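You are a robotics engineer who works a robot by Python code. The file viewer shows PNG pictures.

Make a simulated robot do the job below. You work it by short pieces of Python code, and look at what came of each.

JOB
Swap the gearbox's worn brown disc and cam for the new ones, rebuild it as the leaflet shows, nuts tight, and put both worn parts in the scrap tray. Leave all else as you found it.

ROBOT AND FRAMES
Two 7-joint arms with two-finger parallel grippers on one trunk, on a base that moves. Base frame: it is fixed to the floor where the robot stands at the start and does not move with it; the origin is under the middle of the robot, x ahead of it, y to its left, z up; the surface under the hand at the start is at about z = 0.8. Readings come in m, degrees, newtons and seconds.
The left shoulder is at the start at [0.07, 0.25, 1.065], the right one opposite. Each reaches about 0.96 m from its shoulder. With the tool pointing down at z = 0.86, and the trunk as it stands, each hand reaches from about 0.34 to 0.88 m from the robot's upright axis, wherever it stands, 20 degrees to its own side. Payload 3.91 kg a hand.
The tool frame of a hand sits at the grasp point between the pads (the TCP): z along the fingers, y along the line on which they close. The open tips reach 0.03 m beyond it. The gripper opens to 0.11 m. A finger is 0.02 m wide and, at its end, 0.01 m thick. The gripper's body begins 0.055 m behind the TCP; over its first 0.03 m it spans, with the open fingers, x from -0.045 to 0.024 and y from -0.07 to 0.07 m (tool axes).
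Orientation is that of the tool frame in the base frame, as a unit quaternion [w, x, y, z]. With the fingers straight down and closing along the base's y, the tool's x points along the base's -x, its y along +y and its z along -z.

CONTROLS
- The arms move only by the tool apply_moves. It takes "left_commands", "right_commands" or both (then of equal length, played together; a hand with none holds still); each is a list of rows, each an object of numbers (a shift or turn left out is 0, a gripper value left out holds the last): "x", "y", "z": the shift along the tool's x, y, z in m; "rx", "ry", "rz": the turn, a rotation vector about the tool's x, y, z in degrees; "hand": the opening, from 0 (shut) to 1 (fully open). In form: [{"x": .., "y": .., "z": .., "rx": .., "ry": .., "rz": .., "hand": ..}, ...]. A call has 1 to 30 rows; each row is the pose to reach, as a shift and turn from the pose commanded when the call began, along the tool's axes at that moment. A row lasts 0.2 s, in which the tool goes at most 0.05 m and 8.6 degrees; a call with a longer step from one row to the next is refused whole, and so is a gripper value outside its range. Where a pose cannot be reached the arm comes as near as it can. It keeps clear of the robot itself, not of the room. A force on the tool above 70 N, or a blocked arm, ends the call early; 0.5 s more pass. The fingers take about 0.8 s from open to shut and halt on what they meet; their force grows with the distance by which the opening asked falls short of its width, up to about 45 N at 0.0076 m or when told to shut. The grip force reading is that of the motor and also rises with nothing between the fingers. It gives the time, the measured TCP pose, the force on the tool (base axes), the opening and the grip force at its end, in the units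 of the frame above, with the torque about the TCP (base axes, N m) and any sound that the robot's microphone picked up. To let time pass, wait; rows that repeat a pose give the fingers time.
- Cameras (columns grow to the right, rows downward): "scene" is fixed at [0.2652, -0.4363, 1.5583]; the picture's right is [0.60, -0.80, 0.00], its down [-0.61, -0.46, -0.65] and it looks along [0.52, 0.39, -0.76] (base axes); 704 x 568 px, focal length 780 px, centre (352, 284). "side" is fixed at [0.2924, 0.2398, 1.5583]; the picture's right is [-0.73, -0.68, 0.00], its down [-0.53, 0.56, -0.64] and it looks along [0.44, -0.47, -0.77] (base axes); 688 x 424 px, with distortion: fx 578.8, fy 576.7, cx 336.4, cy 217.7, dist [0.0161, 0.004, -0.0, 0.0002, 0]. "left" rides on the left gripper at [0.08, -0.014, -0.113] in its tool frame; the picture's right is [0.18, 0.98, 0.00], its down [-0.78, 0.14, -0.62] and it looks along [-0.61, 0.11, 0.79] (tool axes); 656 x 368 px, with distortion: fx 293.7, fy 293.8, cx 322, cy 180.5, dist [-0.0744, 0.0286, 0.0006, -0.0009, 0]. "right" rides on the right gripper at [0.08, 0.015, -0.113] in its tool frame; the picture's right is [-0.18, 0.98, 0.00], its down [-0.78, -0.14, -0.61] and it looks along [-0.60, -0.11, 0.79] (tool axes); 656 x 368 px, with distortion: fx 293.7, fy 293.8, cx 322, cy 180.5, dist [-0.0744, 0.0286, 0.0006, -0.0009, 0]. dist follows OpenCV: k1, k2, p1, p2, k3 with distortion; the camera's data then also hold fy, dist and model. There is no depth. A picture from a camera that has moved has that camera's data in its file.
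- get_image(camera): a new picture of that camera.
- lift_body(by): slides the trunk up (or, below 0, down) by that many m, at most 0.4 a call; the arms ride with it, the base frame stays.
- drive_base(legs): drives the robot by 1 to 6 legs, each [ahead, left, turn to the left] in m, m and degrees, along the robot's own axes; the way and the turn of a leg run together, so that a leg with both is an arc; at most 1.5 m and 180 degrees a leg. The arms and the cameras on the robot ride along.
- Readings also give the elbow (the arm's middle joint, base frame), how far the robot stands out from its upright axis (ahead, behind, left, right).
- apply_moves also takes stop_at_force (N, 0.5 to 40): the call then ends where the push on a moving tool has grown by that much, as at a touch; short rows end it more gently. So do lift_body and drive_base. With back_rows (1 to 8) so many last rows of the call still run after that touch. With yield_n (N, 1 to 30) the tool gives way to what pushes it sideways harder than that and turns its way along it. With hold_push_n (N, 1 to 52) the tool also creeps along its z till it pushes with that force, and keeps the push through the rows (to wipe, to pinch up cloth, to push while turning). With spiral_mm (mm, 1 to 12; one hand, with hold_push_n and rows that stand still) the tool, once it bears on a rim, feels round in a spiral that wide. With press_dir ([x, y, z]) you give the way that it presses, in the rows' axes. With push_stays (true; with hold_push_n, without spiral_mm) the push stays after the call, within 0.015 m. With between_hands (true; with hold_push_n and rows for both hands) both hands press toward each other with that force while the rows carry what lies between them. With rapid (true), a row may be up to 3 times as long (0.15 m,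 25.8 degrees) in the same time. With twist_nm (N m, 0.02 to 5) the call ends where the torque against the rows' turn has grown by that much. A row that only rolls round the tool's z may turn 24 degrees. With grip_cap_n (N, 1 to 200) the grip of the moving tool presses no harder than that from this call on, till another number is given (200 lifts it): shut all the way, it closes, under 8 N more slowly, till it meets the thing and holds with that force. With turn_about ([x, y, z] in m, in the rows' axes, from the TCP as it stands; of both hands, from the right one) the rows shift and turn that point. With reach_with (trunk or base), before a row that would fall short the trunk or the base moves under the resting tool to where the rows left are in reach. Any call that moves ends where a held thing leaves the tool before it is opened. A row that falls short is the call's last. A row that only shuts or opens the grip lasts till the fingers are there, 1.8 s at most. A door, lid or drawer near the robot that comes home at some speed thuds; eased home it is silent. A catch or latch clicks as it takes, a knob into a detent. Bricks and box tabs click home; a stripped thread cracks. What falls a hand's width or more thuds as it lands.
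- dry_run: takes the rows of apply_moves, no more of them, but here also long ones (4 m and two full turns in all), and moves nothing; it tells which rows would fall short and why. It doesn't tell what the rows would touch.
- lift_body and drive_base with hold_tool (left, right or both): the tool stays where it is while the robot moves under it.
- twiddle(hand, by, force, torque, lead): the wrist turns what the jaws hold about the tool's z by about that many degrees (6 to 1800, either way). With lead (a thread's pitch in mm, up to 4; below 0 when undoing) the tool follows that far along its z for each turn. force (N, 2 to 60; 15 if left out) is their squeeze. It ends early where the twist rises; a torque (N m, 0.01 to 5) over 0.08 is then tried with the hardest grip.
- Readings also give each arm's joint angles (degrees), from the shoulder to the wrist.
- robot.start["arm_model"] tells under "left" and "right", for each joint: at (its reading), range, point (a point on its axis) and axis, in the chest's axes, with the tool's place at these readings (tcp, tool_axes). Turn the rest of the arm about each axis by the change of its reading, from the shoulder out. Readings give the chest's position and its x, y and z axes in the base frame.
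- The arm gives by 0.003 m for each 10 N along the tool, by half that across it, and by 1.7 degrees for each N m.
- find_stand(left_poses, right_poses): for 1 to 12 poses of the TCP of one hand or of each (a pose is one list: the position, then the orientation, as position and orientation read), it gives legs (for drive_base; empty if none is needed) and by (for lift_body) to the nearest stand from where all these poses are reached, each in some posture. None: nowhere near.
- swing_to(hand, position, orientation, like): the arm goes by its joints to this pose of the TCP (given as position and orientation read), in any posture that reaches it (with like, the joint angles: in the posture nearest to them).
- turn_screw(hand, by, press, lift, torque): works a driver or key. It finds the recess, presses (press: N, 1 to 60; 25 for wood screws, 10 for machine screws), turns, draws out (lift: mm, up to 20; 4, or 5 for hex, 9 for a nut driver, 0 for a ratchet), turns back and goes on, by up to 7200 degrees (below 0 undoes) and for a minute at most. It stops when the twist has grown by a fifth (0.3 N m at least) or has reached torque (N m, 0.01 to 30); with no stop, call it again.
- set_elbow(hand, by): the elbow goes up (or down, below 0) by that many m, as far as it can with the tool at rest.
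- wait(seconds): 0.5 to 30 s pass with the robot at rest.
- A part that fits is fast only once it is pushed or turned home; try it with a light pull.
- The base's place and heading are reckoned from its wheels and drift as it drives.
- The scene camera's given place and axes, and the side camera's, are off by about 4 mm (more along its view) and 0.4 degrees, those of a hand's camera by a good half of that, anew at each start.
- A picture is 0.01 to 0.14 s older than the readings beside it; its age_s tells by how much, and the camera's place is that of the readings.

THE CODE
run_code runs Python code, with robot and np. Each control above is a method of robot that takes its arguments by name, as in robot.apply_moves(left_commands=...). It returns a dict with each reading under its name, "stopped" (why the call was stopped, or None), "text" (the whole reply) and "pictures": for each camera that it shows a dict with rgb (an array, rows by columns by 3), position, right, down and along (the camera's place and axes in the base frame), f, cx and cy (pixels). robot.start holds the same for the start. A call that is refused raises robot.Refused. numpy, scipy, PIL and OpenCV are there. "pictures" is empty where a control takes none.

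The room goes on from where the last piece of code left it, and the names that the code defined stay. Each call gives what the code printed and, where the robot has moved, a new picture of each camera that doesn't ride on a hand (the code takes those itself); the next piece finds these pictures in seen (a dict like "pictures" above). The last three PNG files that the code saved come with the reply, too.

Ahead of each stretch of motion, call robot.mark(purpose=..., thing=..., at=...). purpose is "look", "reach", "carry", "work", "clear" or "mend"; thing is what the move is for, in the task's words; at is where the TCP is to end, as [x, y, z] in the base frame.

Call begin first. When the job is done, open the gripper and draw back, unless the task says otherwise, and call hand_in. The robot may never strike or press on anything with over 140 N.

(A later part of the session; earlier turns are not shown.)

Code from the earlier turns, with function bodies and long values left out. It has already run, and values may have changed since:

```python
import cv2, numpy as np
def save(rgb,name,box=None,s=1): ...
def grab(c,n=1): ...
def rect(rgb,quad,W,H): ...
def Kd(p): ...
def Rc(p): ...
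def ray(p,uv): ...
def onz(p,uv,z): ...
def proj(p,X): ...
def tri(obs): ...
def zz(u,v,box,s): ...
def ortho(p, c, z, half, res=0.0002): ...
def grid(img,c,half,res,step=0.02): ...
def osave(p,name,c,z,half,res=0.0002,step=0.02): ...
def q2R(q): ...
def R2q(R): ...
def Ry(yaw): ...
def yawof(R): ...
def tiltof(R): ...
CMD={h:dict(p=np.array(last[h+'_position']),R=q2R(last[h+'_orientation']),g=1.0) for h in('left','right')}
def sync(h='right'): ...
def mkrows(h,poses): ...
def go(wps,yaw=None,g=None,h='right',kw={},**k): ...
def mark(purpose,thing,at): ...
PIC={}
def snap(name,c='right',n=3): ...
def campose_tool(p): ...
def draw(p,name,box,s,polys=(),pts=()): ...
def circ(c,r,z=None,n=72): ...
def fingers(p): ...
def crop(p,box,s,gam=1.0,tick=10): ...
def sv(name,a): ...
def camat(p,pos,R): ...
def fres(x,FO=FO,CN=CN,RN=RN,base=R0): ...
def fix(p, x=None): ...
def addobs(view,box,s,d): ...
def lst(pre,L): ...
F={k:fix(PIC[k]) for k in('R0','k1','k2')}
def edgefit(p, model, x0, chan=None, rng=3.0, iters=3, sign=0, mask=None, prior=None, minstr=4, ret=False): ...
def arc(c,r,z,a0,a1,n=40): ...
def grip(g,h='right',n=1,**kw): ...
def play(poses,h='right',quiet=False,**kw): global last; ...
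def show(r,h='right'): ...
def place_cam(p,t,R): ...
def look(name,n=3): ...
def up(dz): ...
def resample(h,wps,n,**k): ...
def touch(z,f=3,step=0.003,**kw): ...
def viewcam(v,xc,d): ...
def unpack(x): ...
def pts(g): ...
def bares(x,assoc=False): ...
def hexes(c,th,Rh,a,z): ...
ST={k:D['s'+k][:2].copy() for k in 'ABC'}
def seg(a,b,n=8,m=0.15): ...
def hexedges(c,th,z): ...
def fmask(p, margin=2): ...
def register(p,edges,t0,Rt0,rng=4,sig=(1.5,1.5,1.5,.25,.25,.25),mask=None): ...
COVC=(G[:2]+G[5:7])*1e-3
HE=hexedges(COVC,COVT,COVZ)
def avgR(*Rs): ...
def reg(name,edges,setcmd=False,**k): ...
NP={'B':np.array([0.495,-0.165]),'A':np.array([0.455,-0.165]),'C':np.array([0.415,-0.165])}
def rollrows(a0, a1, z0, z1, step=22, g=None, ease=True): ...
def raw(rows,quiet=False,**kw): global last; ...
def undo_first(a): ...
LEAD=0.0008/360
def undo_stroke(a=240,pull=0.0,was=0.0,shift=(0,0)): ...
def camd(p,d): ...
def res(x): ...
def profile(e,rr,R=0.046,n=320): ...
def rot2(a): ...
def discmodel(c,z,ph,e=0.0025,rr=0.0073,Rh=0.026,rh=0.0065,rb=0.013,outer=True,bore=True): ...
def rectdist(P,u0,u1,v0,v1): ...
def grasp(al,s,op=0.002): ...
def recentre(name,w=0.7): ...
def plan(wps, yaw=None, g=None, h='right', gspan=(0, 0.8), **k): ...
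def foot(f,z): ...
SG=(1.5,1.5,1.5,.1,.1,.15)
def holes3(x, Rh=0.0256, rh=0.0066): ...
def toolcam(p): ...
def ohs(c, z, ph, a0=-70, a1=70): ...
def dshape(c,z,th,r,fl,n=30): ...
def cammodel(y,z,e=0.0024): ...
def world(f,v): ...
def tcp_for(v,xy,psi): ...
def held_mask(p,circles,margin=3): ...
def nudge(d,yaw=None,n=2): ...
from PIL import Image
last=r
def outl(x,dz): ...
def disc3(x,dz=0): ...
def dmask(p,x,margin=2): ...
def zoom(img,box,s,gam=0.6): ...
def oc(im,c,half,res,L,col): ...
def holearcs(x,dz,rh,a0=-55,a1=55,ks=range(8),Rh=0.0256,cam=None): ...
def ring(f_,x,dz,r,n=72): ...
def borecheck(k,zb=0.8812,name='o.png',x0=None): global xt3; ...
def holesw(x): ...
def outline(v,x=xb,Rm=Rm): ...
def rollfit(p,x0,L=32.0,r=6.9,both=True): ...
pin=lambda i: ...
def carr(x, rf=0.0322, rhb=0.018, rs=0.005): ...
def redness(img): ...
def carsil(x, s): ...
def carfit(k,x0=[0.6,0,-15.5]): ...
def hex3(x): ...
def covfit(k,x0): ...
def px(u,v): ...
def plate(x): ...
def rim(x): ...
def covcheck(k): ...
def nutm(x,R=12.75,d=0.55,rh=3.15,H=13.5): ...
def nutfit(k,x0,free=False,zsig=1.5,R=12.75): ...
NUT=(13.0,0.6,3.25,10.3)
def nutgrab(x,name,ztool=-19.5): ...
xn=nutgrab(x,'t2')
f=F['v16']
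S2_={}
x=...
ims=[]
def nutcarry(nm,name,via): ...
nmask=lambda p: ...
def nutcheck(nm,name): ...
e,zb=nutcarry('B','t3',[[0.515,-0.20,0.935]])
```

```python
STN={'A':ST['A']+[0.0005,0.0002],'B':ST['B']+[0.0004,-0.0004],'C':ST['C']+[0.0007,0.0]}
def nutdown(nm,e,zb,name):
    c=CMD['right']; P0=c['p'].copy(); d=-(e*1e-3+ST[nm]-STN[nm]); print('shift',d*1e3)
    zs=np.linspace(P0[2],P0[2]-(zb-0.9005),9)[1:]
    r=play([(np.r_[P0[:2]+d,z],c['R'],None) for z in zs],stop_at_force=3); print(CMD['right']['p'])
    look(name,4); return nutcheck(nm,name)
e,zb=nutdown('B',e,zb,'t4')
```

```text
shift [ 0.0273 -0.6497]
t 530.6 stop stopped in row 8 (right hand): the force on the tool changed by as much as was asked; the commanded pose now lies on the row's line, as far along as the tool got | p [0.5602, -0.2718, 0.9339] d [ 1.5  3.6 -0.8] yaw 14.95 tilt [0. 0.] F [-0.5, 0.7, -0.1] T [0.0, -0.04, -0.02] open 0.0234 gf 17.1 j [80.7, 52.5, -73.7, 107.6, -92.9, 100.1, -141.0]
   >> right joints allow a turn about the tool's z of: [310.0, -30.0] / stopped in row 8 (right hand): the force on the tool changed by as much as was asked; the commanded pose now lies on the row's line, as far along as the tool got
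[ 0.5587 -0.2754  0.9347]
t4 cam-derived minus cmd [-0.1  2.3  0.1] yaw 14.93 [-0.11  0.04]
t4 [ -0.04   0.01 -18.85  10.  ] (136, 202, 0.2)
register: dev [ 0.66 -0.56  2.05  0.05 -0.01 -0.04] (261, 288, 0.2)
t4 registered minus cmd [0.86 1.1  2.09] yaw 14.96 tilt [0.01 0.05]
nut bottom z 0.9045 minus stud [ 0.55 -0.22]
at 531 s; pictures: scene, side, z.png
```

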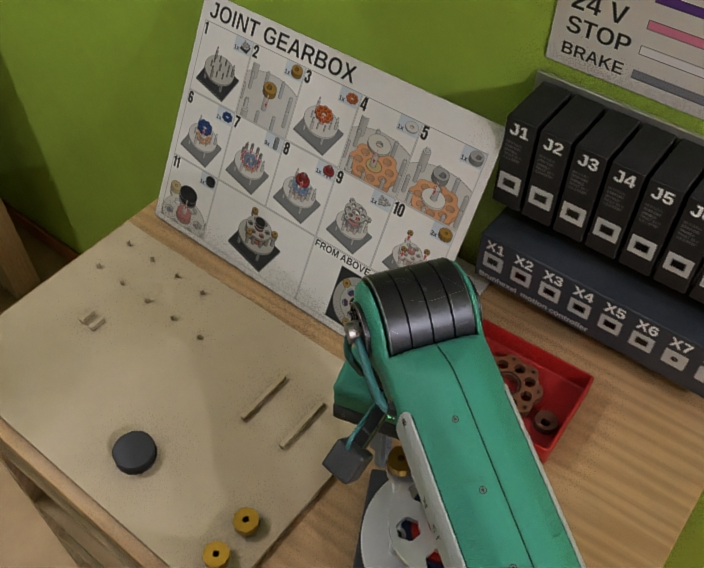

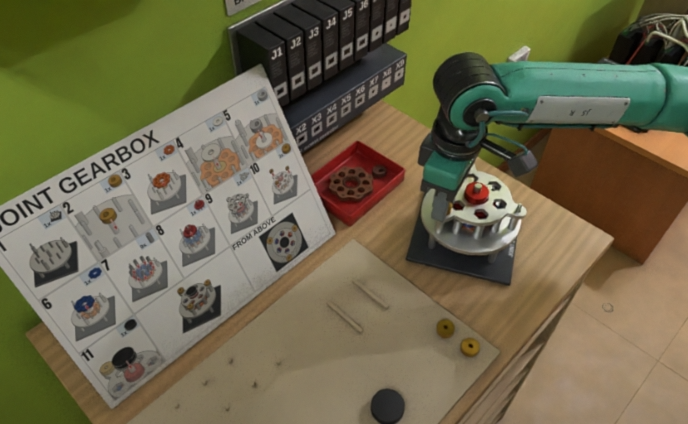

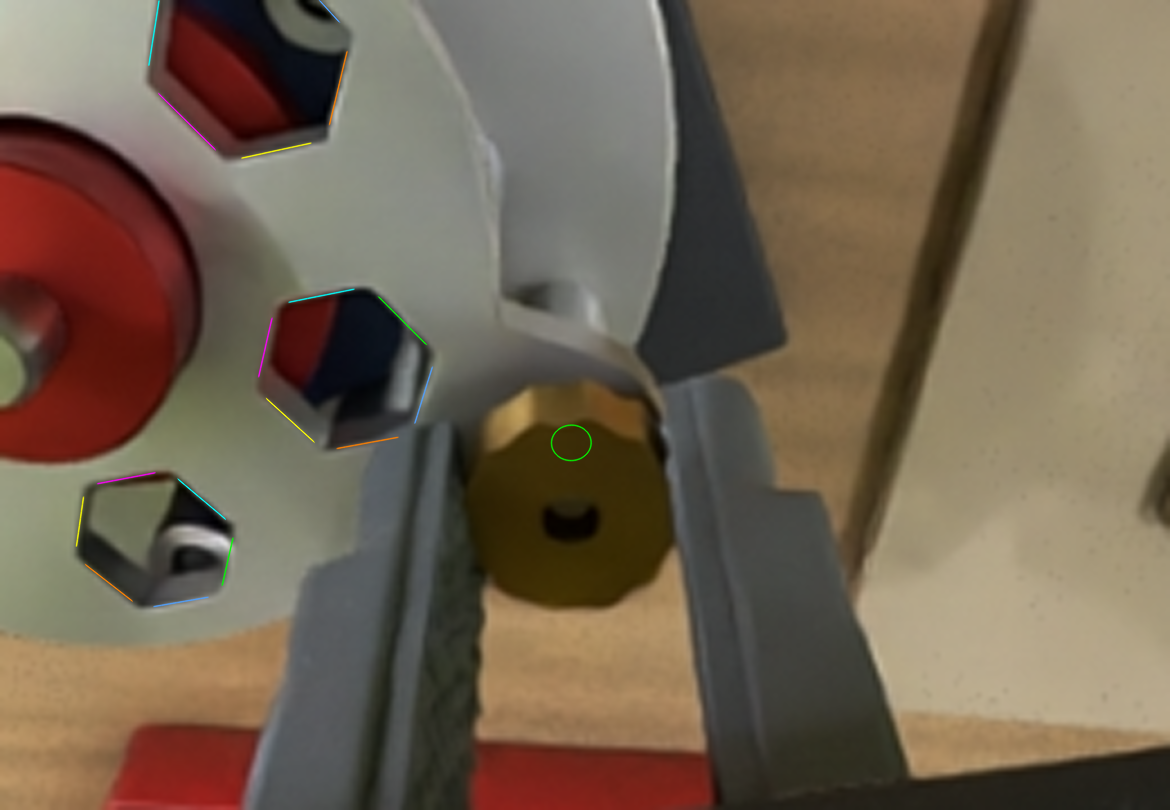

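```python
rows=rollrows(0,300,-0.0006,-(0.0009+300*LEAD))
d=robot.dry_run(right_commands=rows); print(d['text'][:600])
mark('work','thumb nut',[*STN['B'],0.9325])
rows=rollrows(0,270,-0.0006,-(0.0009+270*LEAD)) if 'short' in d['text'] and 'no row' not in d['text'].lower() and 'none' not in d['text'].lower() else rows
print(len(rows),rows[-1])
```

```text
every row is in reach
15 {'rz': 300.0, 'z': 0.0015666666666666667}
at 531 s; pictures: scene, side
```

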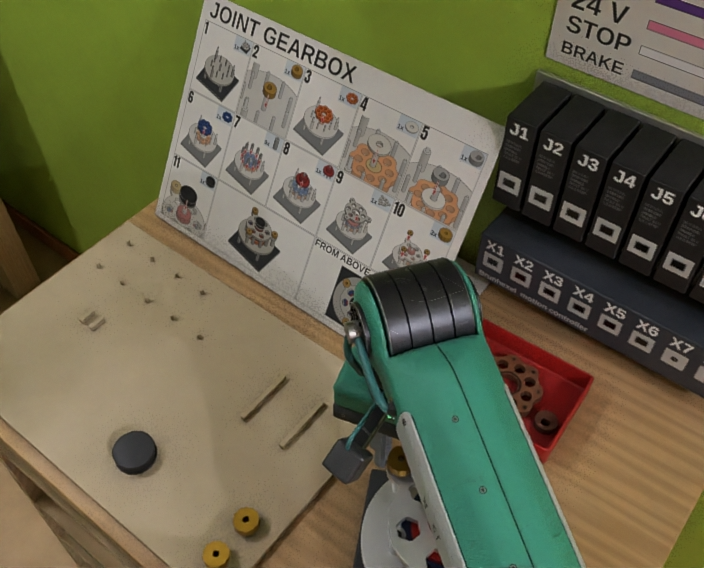

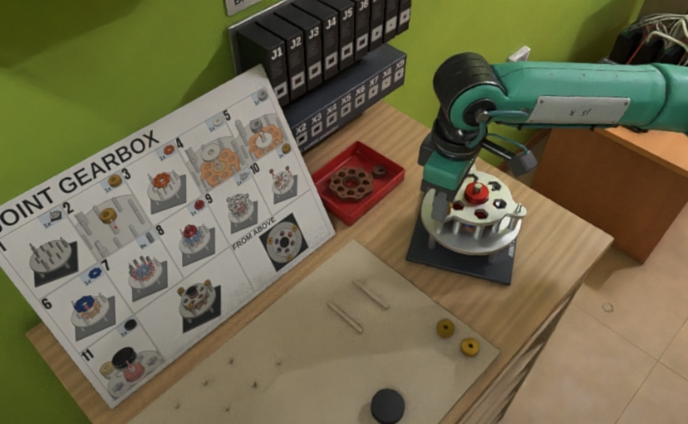

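```python
r=raw(rows,twist_nm=0.25); TURN=300 if not r['stopped'] else None
print(CMD['right']['p'],yawof(CMD['right']['R']))
look('t5',4); e,zb=nutcheck('B','t5')
```

```text
t 534.0 stop None | p [0.5582, -0.2722, 0.9329] d [-0.5  3.2 -0.2] yaw 75.21 tilt [0. 0.] F [-1.7, 2.1, 2.1] T [0.07, 0.08, 0.02] open 0.0234 gf 17.1 j [75.2, 51.4, -67.1, 107.7, -95.6, 103.3, 158.5]
   >> right joints allow a turn about the tool's z of: [10.0, -330.0]
[ 0.5587 -0.2754  0.9331] 74.99999999999999
t5 cam-derived minus cmd [1.  2.8 2.4] yaw 75.18 [-0.02 -0.07]
t5 [  0.05   0.03 -18.8    9.93] (136, 202, 0.2)
register: dev [ 0.92 -0.54  1.78 -0.01 -0.01  0.2 ] (138, 288, 0.2)
t5 registered minus cmd [0.81 1.18 2.75] yaw 75.20 tilt [ 0.01 -0.01]
nut bottom z 0.9036 minus stud [ 0.52 -0.12]
at 534 s; pictures: scene, side, z.png
```

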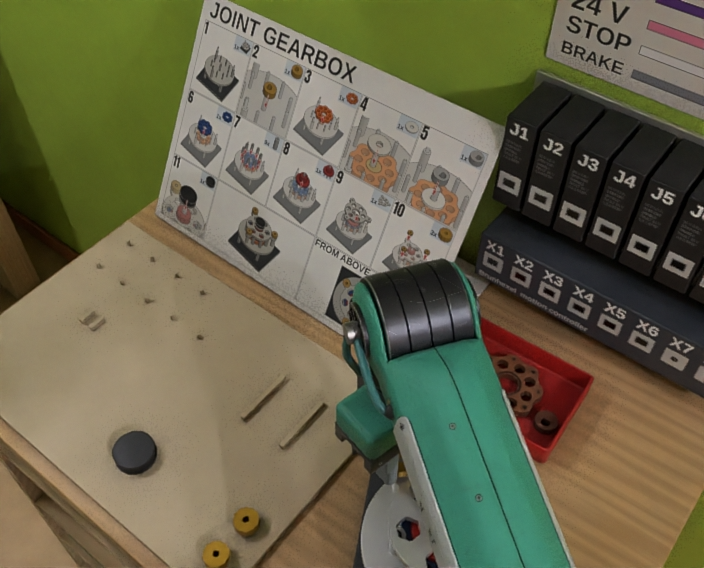

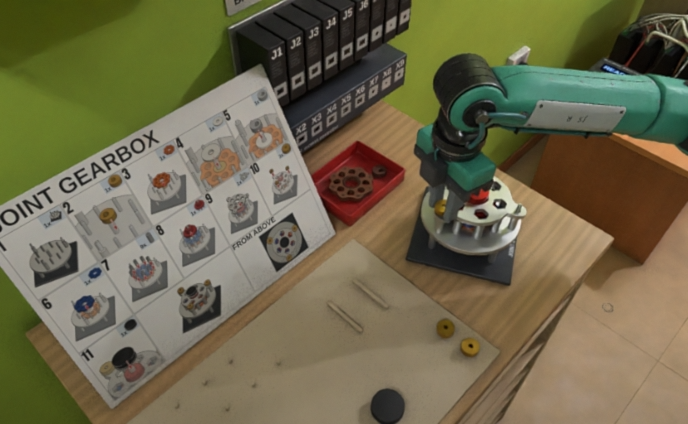

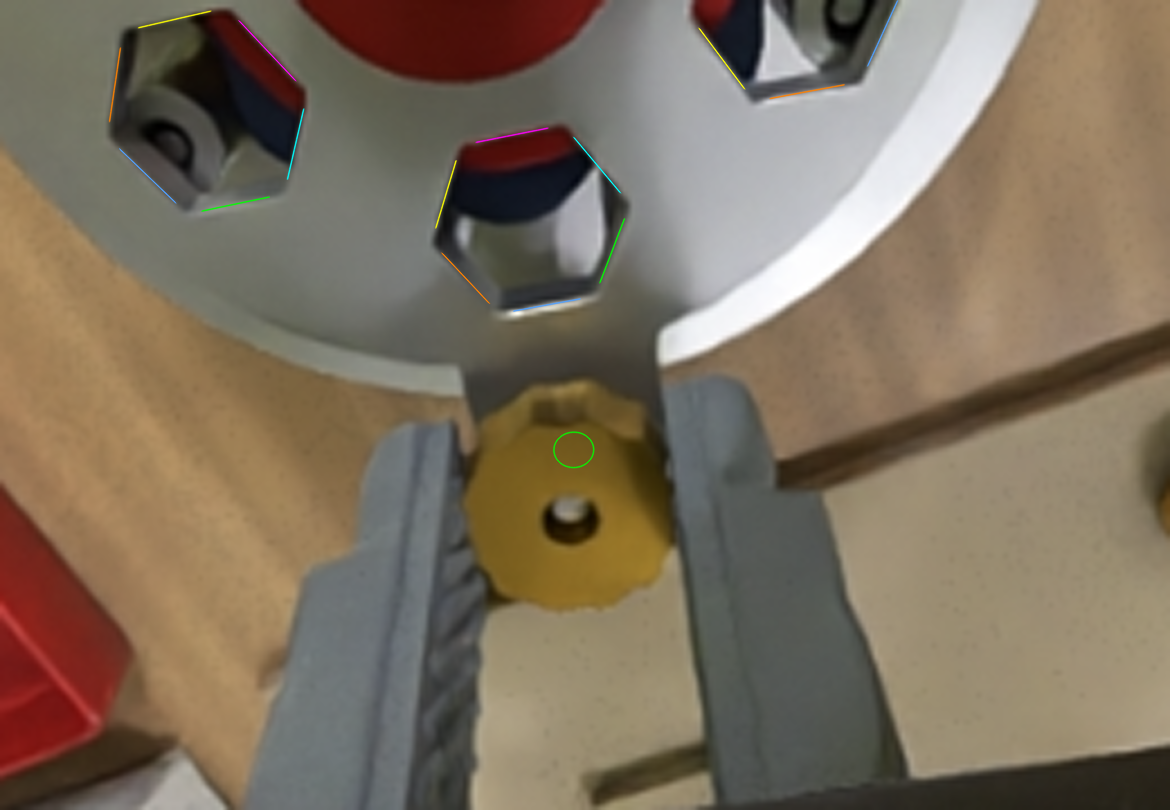

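```python
def back_roll(a,shift=(0,0,0)):
    d=CMD['right']['R'].T@np.array(shift,float); sh=dict(x=float(d[0]),y=float(d[1]),z=float(d[2]))
    back=rollrows(0,-a,0,0,step=23)
    for i,q in enumerate(back): q.update({k:v*min(1,(i+1)/3) for k,v in sh.items()})
    return raw([dict(hand=0.30)]+back+[dict(rz=-a,hand=0.0,**sh)],quiet=True,grip_cap_n=20)
def fwd(a,tw=0.25,step=22):
    y0=yawof(CMD['right']['R']); z0=CMD['right']['p'][2]; j0=last['right_joint angles'][6]
    r=raw(rollrows(0,a,0,-a*LEAD,step=step),quiet=True,twist_nm=tw)
    turned=a if not r['stopped'] else (y0-yawof(CMD['right']['R']))%360
    if r['stopped']: CMD['right']['p'][2]=z0-turned*LEAD
    print('t',r['t'],'turned %.0f'%turned,'F',r['right_force'],'T',r['right_ft_torque'],'open',r['right_opening'],'stop',r['stopped'])
    return r,turned
def shift_from(r,w=0.7):
    F_=np.array(r['right_force']); return np.r_[np.clip(F_[:2]*0.15e-3*w,-0.0005,0.0005),np.clip(F_[2]*0.3e-3*w,-0.0005,0.0006)]
for i in range(3):
    rb=back_roll(300,shift_from(last)); print('  regrip F',rb['right_force'],'open',rb['right_opening'],'gf',rb['right_grip_force'])
    r,a=fwd(300); TURN+=a
    if r['stopped']: break
print('total',TURN)
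look('t6',4); e,zb=nutcheck('B','t6')
```

```text
regrip F [-0.3, 1.0, 0.5] open 0.0248 gf 17.0
t 542.1 turned 300 F [-0.7, 1.8, 0.0] T [0.02, -0.02, 0.02] open 0.0247 stop None
  regrip F [-0.9, 0.6, 2.3] open 0.0249 gf 17.2
t 550.4 turned 300 F [-2.8, -1.8, 1.1] T [-0.02, 0.01, 0.03] open 0.025 stop None
  regrip F [2.0, -2.3, 0.5] open 0.0238 gf 17.6
t 558.7 turned 300 F [-4.0, -0.9, 1.2] T [-0.03, -0.07, -0.01] open 0.0234 stop None
total 1200
t6 cam-derived minus cmd [0.6 2.4 1.5] yaw 74.88 [-0.18  0.08]
t6 [  0.29   0.04 -19.54  10.16] (126, 202, 0.2)
register: dev [ 1.25 -0.95  1.36 -0.01  0.01 -0.25] (138, 288, 0.2)
t6 registered minus cmd [1.3  0.66 2.25] yaw 74.75 tilt [-0.01 -0.01]
nut bottom z 0.9010 minus stud [ 0.5  -0.19]
at 559 s; pictures: scene, side, z.png
```

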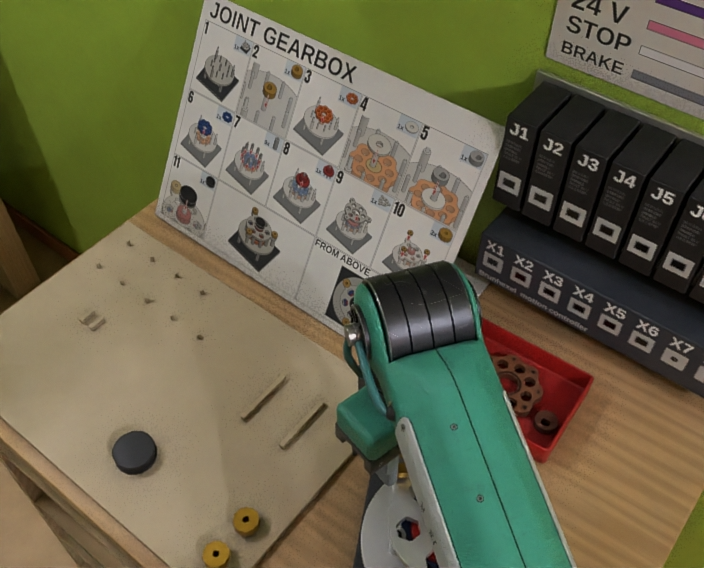

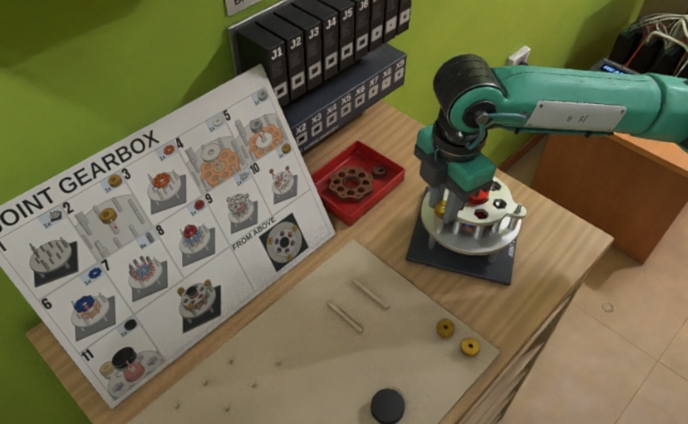

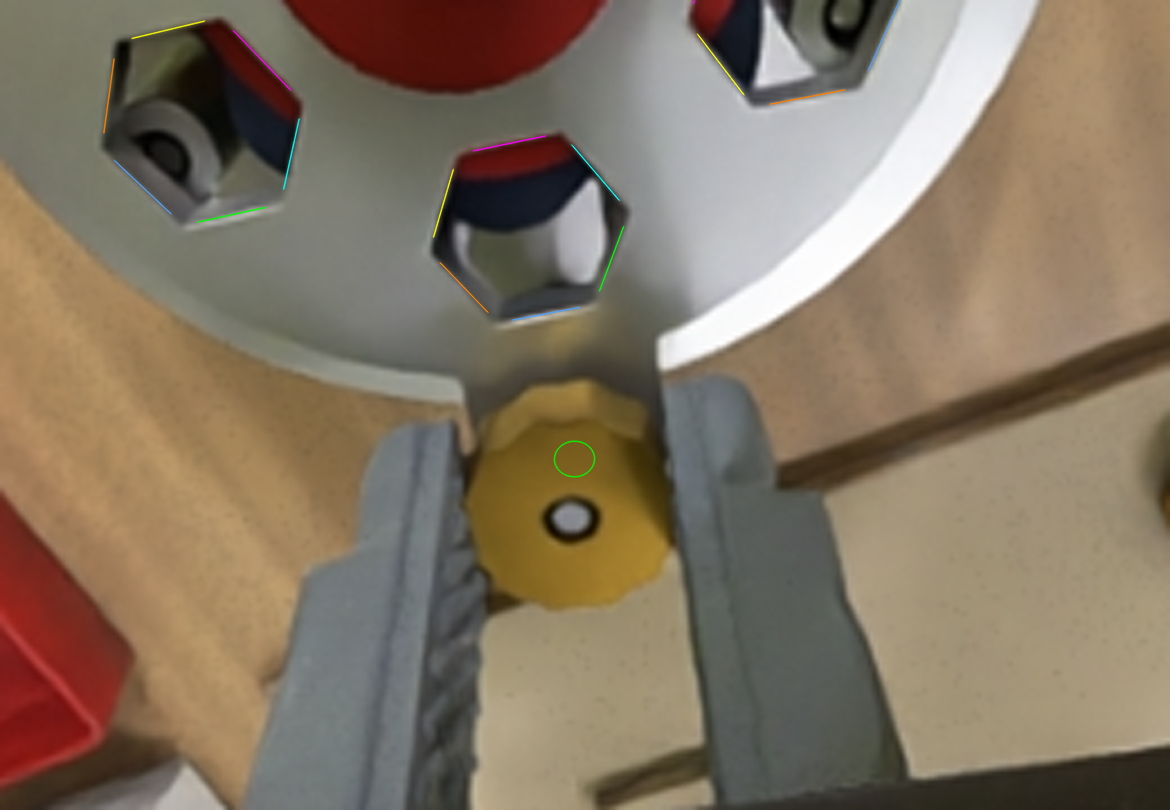

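```python
rb=back_roll(315,shift_from(last)); print('  regrip F',rb['right_force'],'open',rb['right_opening'],'gf',rb['right_grip_force'],'j',rb['right_joint angles'])
r,a=fwd(315,tw=0.2,step=16); TURN+=a
print('total',TURN); show(r)
look('t7',4); e,zb=nutcheck('B','t7')
```

```text
regrip F [-0.6, 0.3, 1.7] open 0.0235 gf 17.0 j [79.5, 52.8, -73.1, 108.0, -93.7, 99.8, -156.2]
t 568.5 turned 279 F [0.6, -1.4, -0.2] T [0.01, -0.05, -0.13] open 0.0235 stop stopped in row 19 (right hand): the torque grew by the amount asked; the commanded pose is now the measured one
total 1479.2142491276131
t 568.5 stop stopped in row 19 (right hand): the torque grew by the amount asked; the commanded pose is now the measured one | p [0.5592, -0.2725, 0.9313] d [ 1.4  2.8 -0.1] yaw 110.94 tilt [ 0.03 -0.16] F [0.6, -1.4, -0.2] T [0.01, -0.05, -0.13] open 0.0235 gf 16.9 j [75.6, 51.8, -68.3, 107.9, -95.8, 102.4, 123.0]
   >> right joints allow a turn about the tool's z of: [50.0, -290.0] / stopped in row 19 (right hand): the torque grew by the amount asked; the commanded pose is now the measured one
t7 cam-derived minus cmd [0.6 1.5 1.1] yaw 110.77 [ 0.08 -0.31]
t7 [  1.01   0.02 -19.21  -3.77] (118, 202, 0.1)
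register: dev [ 1.87 -1.38  1.92 -0.11 -0.03 -0.14] (162, 288, 0.2)
t7 registered minus cmd [ 2.27 -0.23  2.51] yaw 110.64 tilt [ 0.03 -0.11]
nut bottom z 0.9012 minus stud [ 0.67 -0.58]
at 568 s; pictures: scene, side, z.png
```

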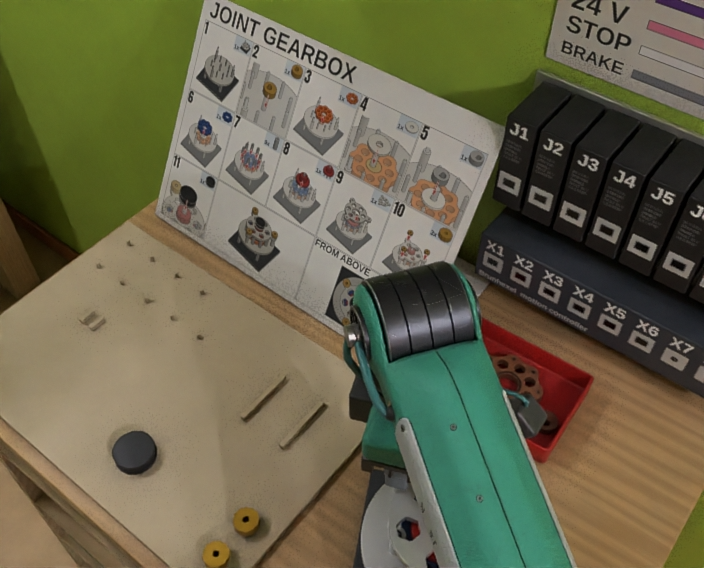

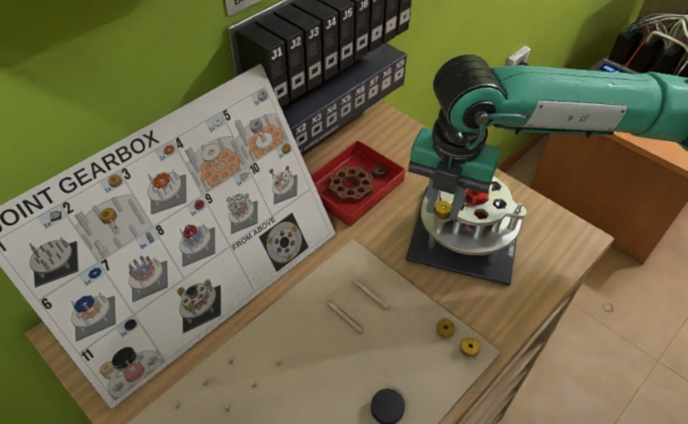

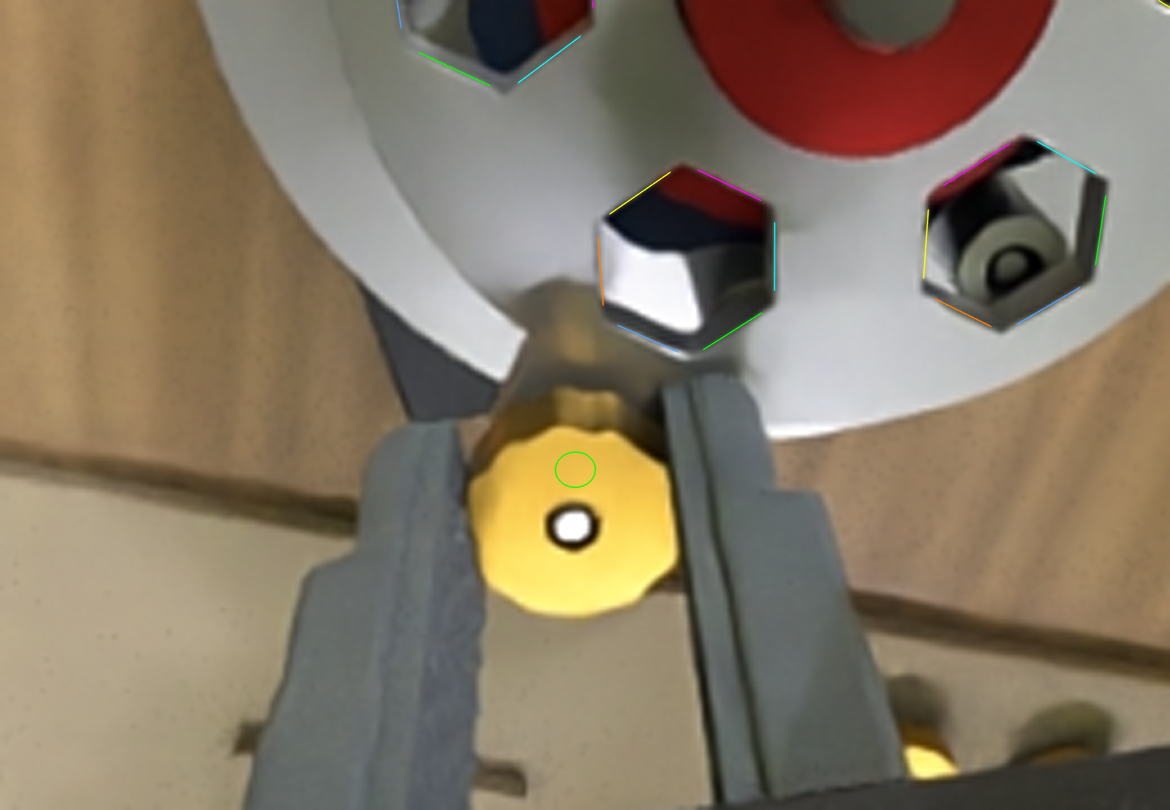

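```python
y0=yawof(q2R(last['right_orientation'])); T0=last['right_ft_torque'][2]
r=raw([dict(hand=0.0)]+[dict(rz=1.5*(i+1)) for i in range(14)],twist_nm=0.5,grip_cap_n=45)
print('turned',(y0-yawof(q2R(r['right_orientation'])))%360)
look('t8',4); e,zb=nutcheck('B','t8')
```

```text
t 572.1 stop None | p [0.5589, -0.2726, 0.9313] d [ 1.1  2.7 -0.1] yaw 90.57 tilt [ 0.   -0.16] F [-0.9, -0.2, 0.1] T [0.04, -0.01, 0.29] open 0.0232 gf 42.7 j [74.9, 51.7, -67.4, 107.8, -96.0, 102.9, 143.0]
   >> right joints allow a turn about the tool's z of: [30.0, -310.0]
turned 20.368871459142042
t8 cam-derived minus cmd [1.4 1.2 3. ] yaw 90.65 [-0.03 -0.22]
t8 [  1.66   0.11 -20.37  29.03] (118, 202, 0.27)
register: dev [ 1.18 -1.28  0.97 -0.03 -0.02  0.74] (142, 288, 0.19)
t8 registered minus cmd [ 1.75 -0.29  2.2 ] yaw 90.53 tilt [ 0.02 -0.03]
nut bottom z 0.8998 minus stud [0.41 0.13]
at 572 s; pictures: scene, side, z.png
```

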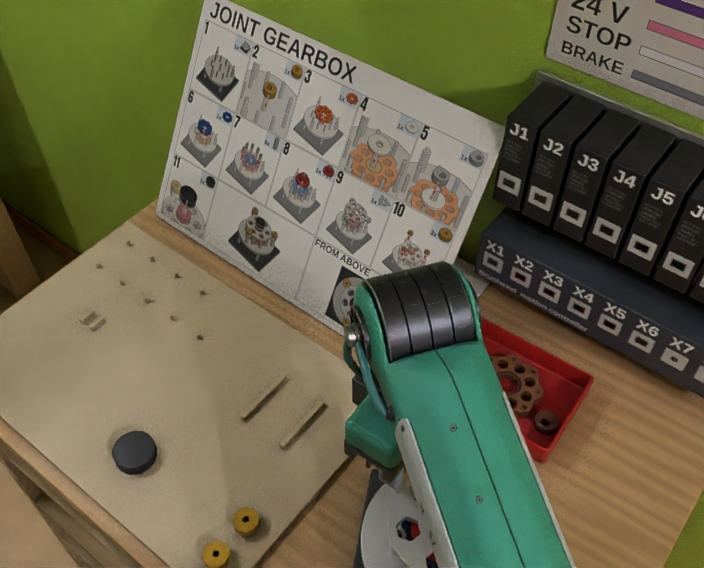

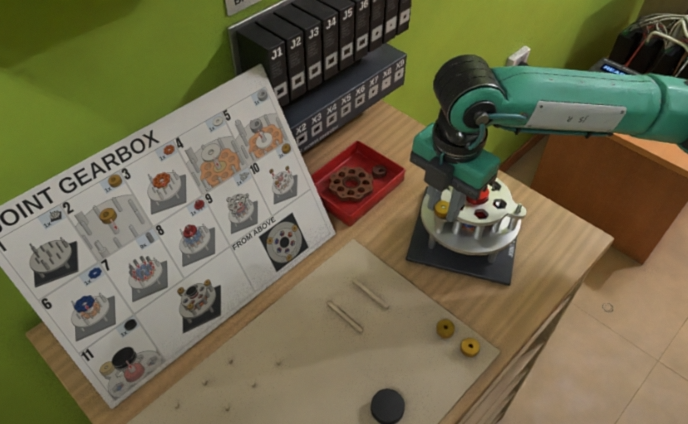

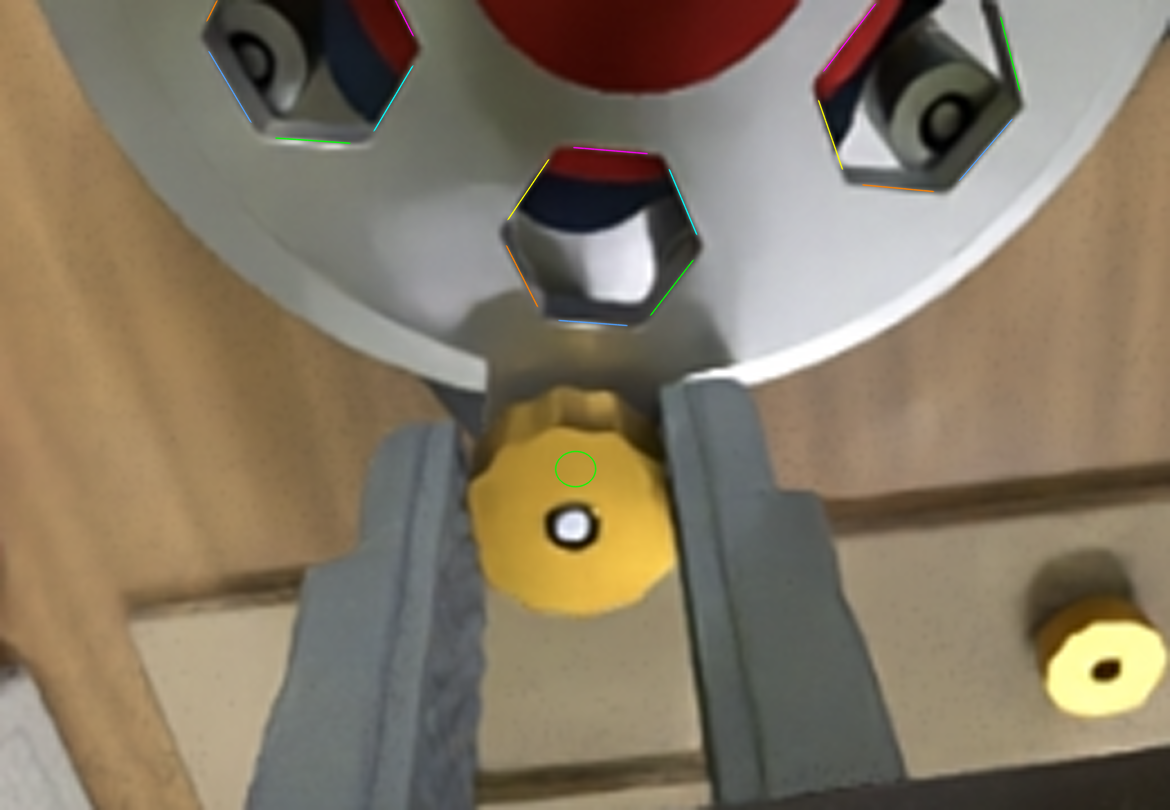

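```python
y0=yawof(q2R(last['right_orientation']))
r=raw([dict(rz=2.0*(i+1)) for i in range(12)],twist_nm=0.22)
print('turned',(y0-yawof(q2R(r['right_orientation'])))%360)
look('t9',4); e,zb=nutcheck('B','t9')
```

```text
t 574.8 stop None | p [0.5587, -0.2725, 0.9313] d [ 0.9  2.8 -0.1] yaw 66.49 tilt [-0.03 -0.16] F [-0.6, -0.2, -0.4] T [0.01, -0.02, 0.34] open 0.0232 gf 42.9 j [74.2, 51.4, -66.4, 107.8, -96.3, 103.5, 167.0]
   >> right joints allow a turn about the tool's z of: [0.0, -340.0]
turned 24.07700493264376
t9 cam-derived minus cmd [1.4 0.9 2.1] yaw 66.52 [-0.15 -0.13]
t9 [  1.14  -0.02 -19.49  -3.37] (112, 202, 0.2)
register: dev [ 0.75 -1.18  1.4  -0.01 -0.01  0.93] (157, 288, 0.2)
t9 registered minus cmd [ 1.26 -0.25  2.31] yaw 66.71 tilt [ 0.01 -0.01]
nut bottom z 0.9008 minus stud [ 0.49 -0.44]
at 575 s; pictures: scene, side, z.png
```

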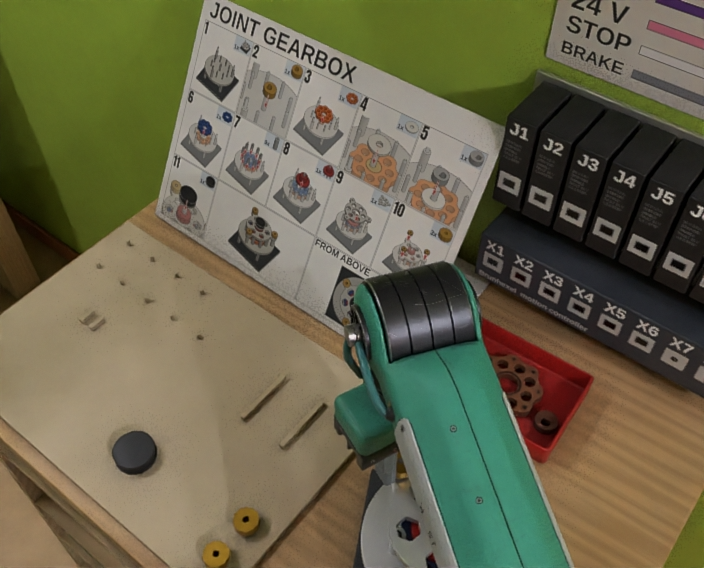

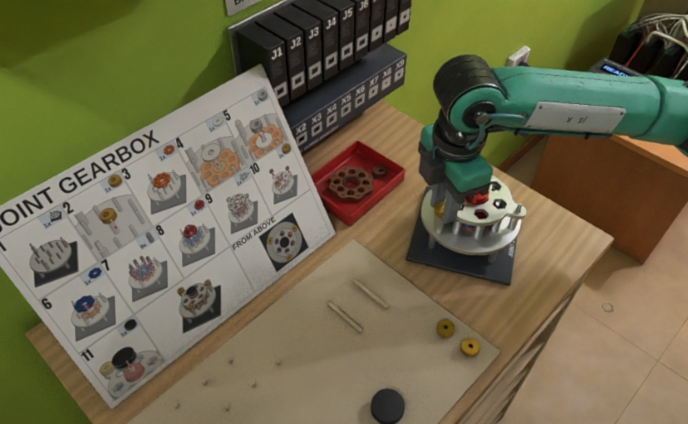

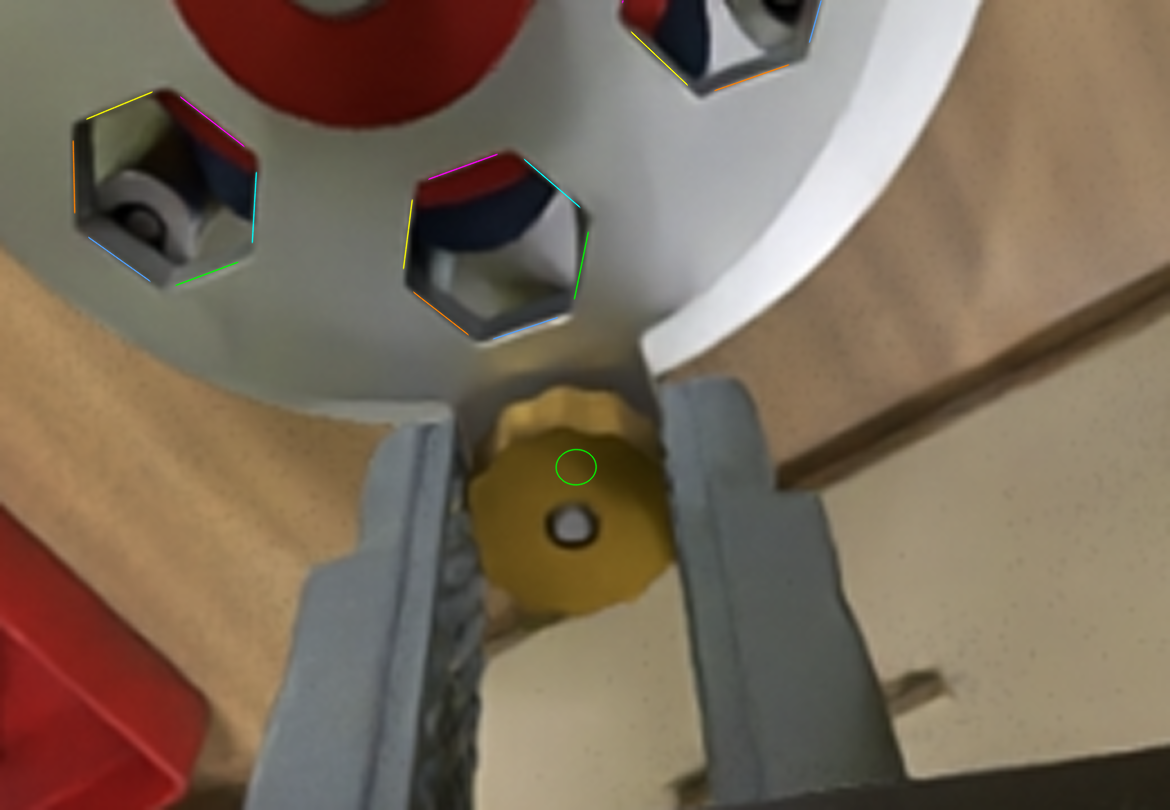

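```python
def nutfetch(nm,name,via,yaw):
    p0=CMD['right']['p'].copy(); t=NP[nm]
    mark('clear','thumb nut',p0+[0,0,0.03])
    raw([dict(hand=0.33)],quiet=True)
    mark('reach','thumb nut',[*t,0.839])
    go([p0+[0,0,0.03]]+via+[[t[0],t[1]-0.002,0.89],[t[0],t[1]-0.0015,0.858]],yaw=yaw,astep=8.4)
    f=look(name,4); return nutfit(name,[0,0,-38.5])
x=nutfetch('A','t10',[[0.52,-0.235,0.958],[0.465,-0.175,0.92]],-135)
draw(toolcam(PIC['t10']),'z.png',(240,40,420,200),5,nutm(x,*NUT)+foot(dict(tp=np.zeros(3),tR=Ry(0),open=PIC['t10']['open']),x[2]*1e-3))
```

```text
t 581.0 stop None | p [0.4569, -0.166, 0.8595] d [1.9 0.5 1.5] yaw -134.82 tilt [ 0.26 -0.02] F [0.1, 0.9, 0.9] T [-0.01, 0.03, 0.01] open 0.0357 gf 0.1 j [73.1, 45.4, -79.9, 124.3, -101.3, 94.9, 32.2]
   >> right joints allow a turn about the tool's z of: [140.0, -200.0]
t10 cam-derived minus cmd [1.8 1.3 1.4] yaw -134.79 [ 0.34 -0.09]
t10 [ -1.82  -0.38 -38.17  25.96] (196, 202, 0.19)
at 581 s; pictures: scene, side, z.png
```

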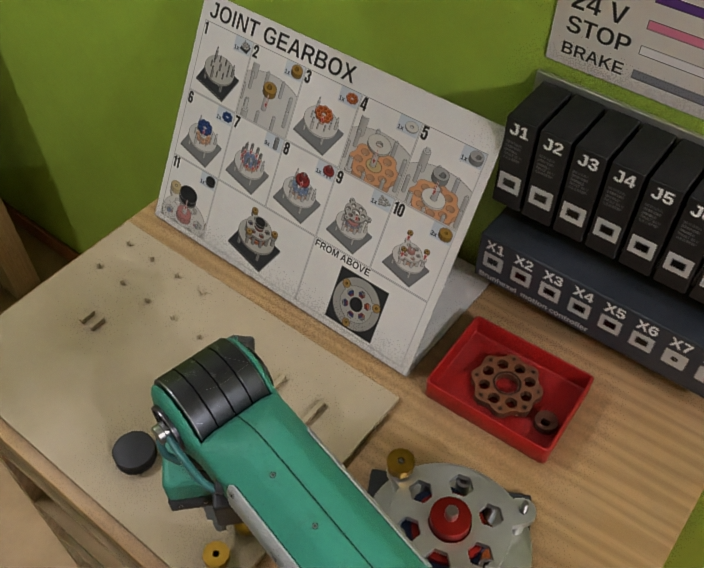

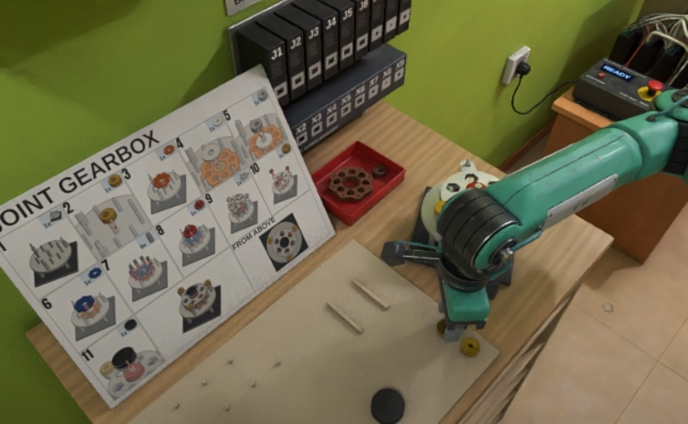

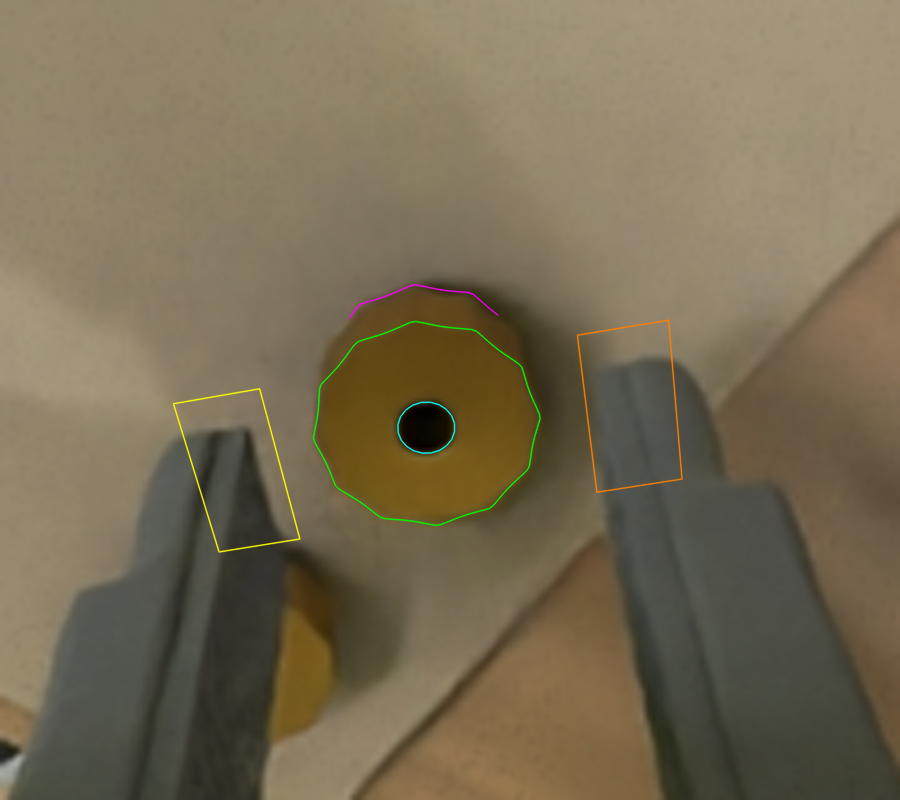

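```python
def nutgrab(x,name,ztool=-19.0):
    c=CMD['right']; yw=yawof(c['R'])
    tgt=np.r_[c['p'][:2]+rot2(yw)@x[:2]*1e-3,c['p'][2]+(x[2]-ztool)*1e-3]; print('target',tgt)
    ps=plan([tgt],step=0.009); r=play(ps+[(ps[-1][0],ps[-1][1],0.0)],grip_cap_n=25)
    snap(name,n=4); return nutfit(name,[0,0,ztool])
xn=nutgrab(x,'t11')
assert abs(xn[0])<2.5 and 0.022<last['right_opening']<0.026
def nutcarry(nm,name,via,yaw=30):
    t=STN[nm]; mark('carry','thumb nut',[*t,0.936]); p0=CMD['right']['p']
    t=tcp_for(xn*1e-3,t,yaw)
    go([p0+[0,0,0.03]]+via+[[t[0]-0.001,t[1]+0.001,0.968],[t[0]-0.0006,t[1]-0.0007,0.950]],yaw=yaw,astep=8.4)
    look(name,4); return nutcheck(nm,name)
e,zb=nutcarry('A','t12',[[0.485,-0.22,0.95],[0.555,-0.335,0.98]])
```

```text
target [ 0.456  -0.1649  0.8388]
t 582.9 stop None | p [0.4577, -0.1612, 0.8393] d [1.7 3.7 0.5] yaw -134.82 tilt [ 0.04 -0.11] F [0.0, -0.1, 1.7] T [0.02, 0.0, 0.01] open 0.0235 gf 21.8 j [71.4, 44.8, -81.1, 123.4, -103.5, 93.6, 32.0]
   >> right joints allow a turn about the tool's z of: [140.0, -200.0]
t11 [  0.83  -0.03 -19.33  -2.5 ] (136, 202, 0.2)
t 588.8 stop None | p [0.5898, -0.3833, 0.9514] d [1.  1.9 1.4] yaw 29.66 tilt [ 0.03 -0.11] F [-0.3, -0.5, -0.8] T [0.01, -0.01, -0.01] open 0.0233 gf 25.9 j [82.0, 60.2, -73.5, 98.2, -92.8, 99.9, -172.4]
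   >> right joints allow a turn about the tool's z of: [340.0, 0.0]
t12 cam-derived minus cmd [0.6 0.3 2. ] yaw 29.58 [ 0.02 -0.13]
t12 [  1.36  -0.04 -20.2   -3.28] (133, 202, 0.2)
register: dev [ 0.28 -0.85  1.26 -0.02 -0.02 -0.56] (255, 288, 0.21)
t12 registered minus cmd [ 0.53 -0.42  2.65] yaw 29.44 tilt [ 0.02 -0.02]
nut bottom z 0.9189 minus stud [ 0.92 -0.7 ]
at 589 s; pictures: scene, side, z.png
```

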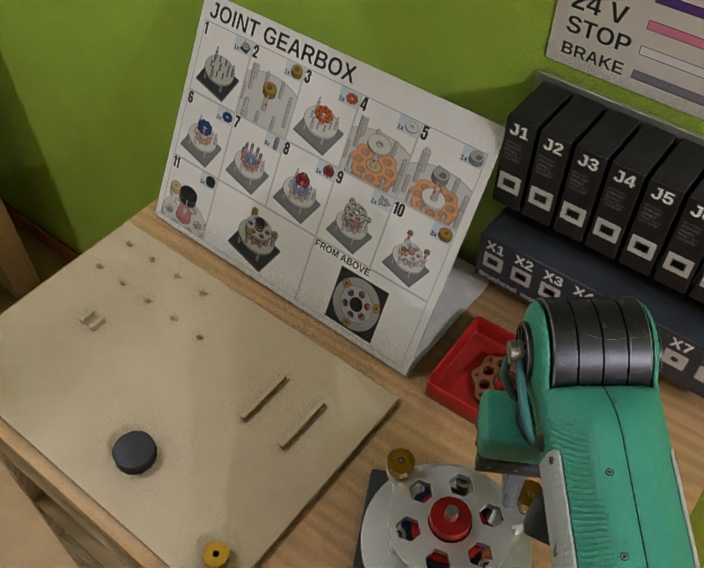

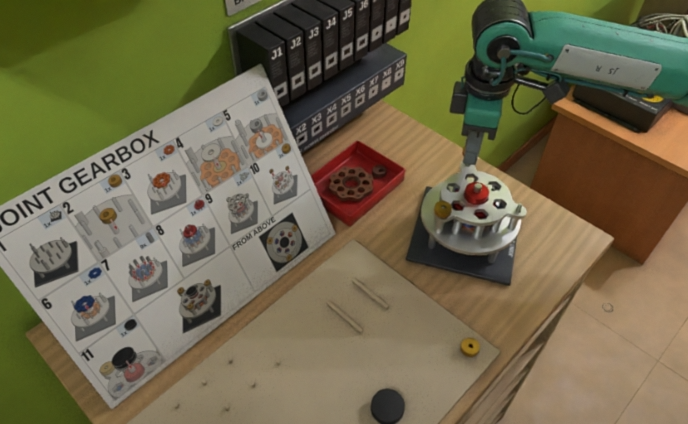

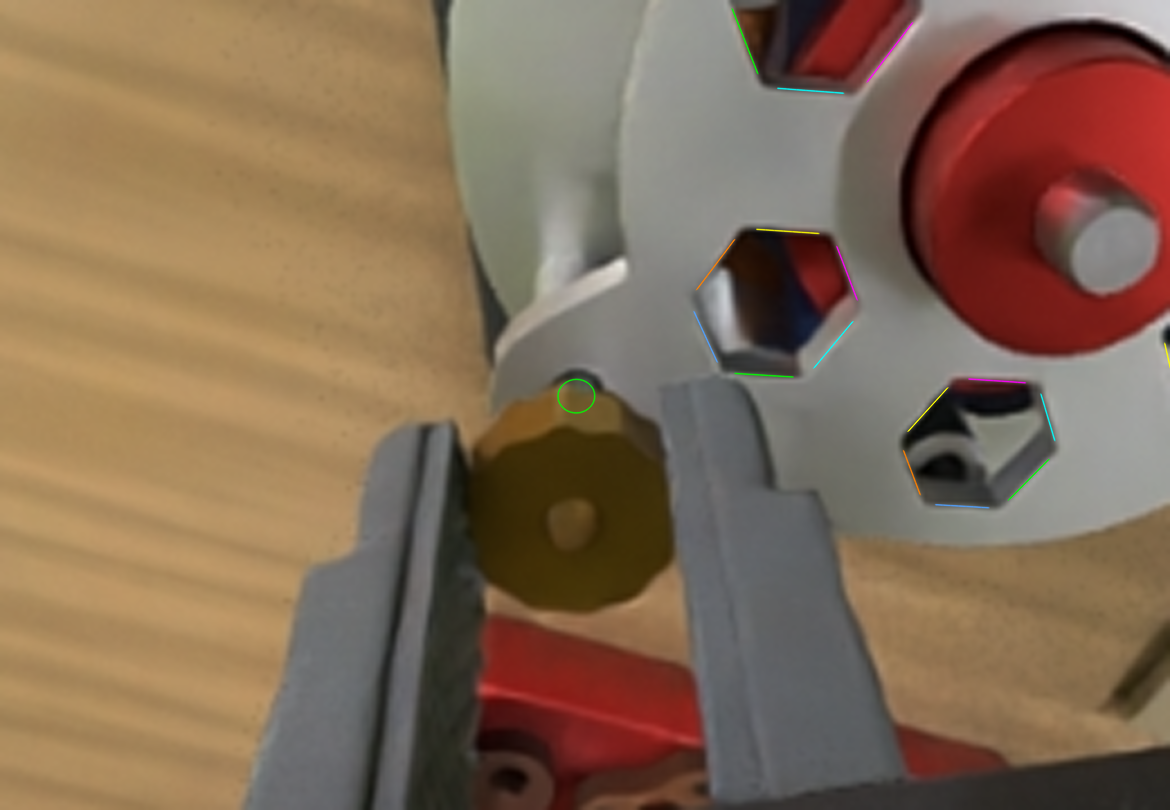

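```python
e,zb=nutdown('A',np.array([0.62,-0.85]),zb,'t13')
```

```text
shift [-0.12  1.05]
t 591.0 stop stopped in row 8 (right hand): the force on the tool changed by as much as was asked; the commanded pose now lies on the row's line, as far along as the tool got | p [0.5902, -0.3821, 0.936] d [ 1.5  2.1 -0.8] yaw 29.66 tilt [0. 0.] F [-0.8, 1.3, 0.2] T [0.04, 0.0, 0.0] open 0.0233 gf 27.1 j [80.6, 60.3, -74.0, 98.3, -93.6, 98.4, -172.5]
   >> right joints allow a turn about the tool's z of: [340.0, 0.0] / stopped in row 8 (right hand): the force on the tool changed by as much as was asked; the commanded pose now lies on the row's line, as far along as the tool got
[ 0.5887 -0.3842  0.9368]
t13 cam-derived minus cmd [ 1.7 -0.2 -0.7] yaw 29.64 [-0.06 -0.12]
t13 [  1.51  -0.16 -20.46  -3.53] (132, 202, 0.2)
register: dev [ 0.01 -0.98  0.84 -0.02 -0.02 -0.62] (251, 288, 0.3)
t13 registered minus cmd [ 0.82 -0.65  0.59] yaw 29.38 tilt [ 0.02 -0.02]
nut bottom z 0.9034 minus stud [1.28 0.1 ]
at 591 s; pictures: scene, side, z.png
```

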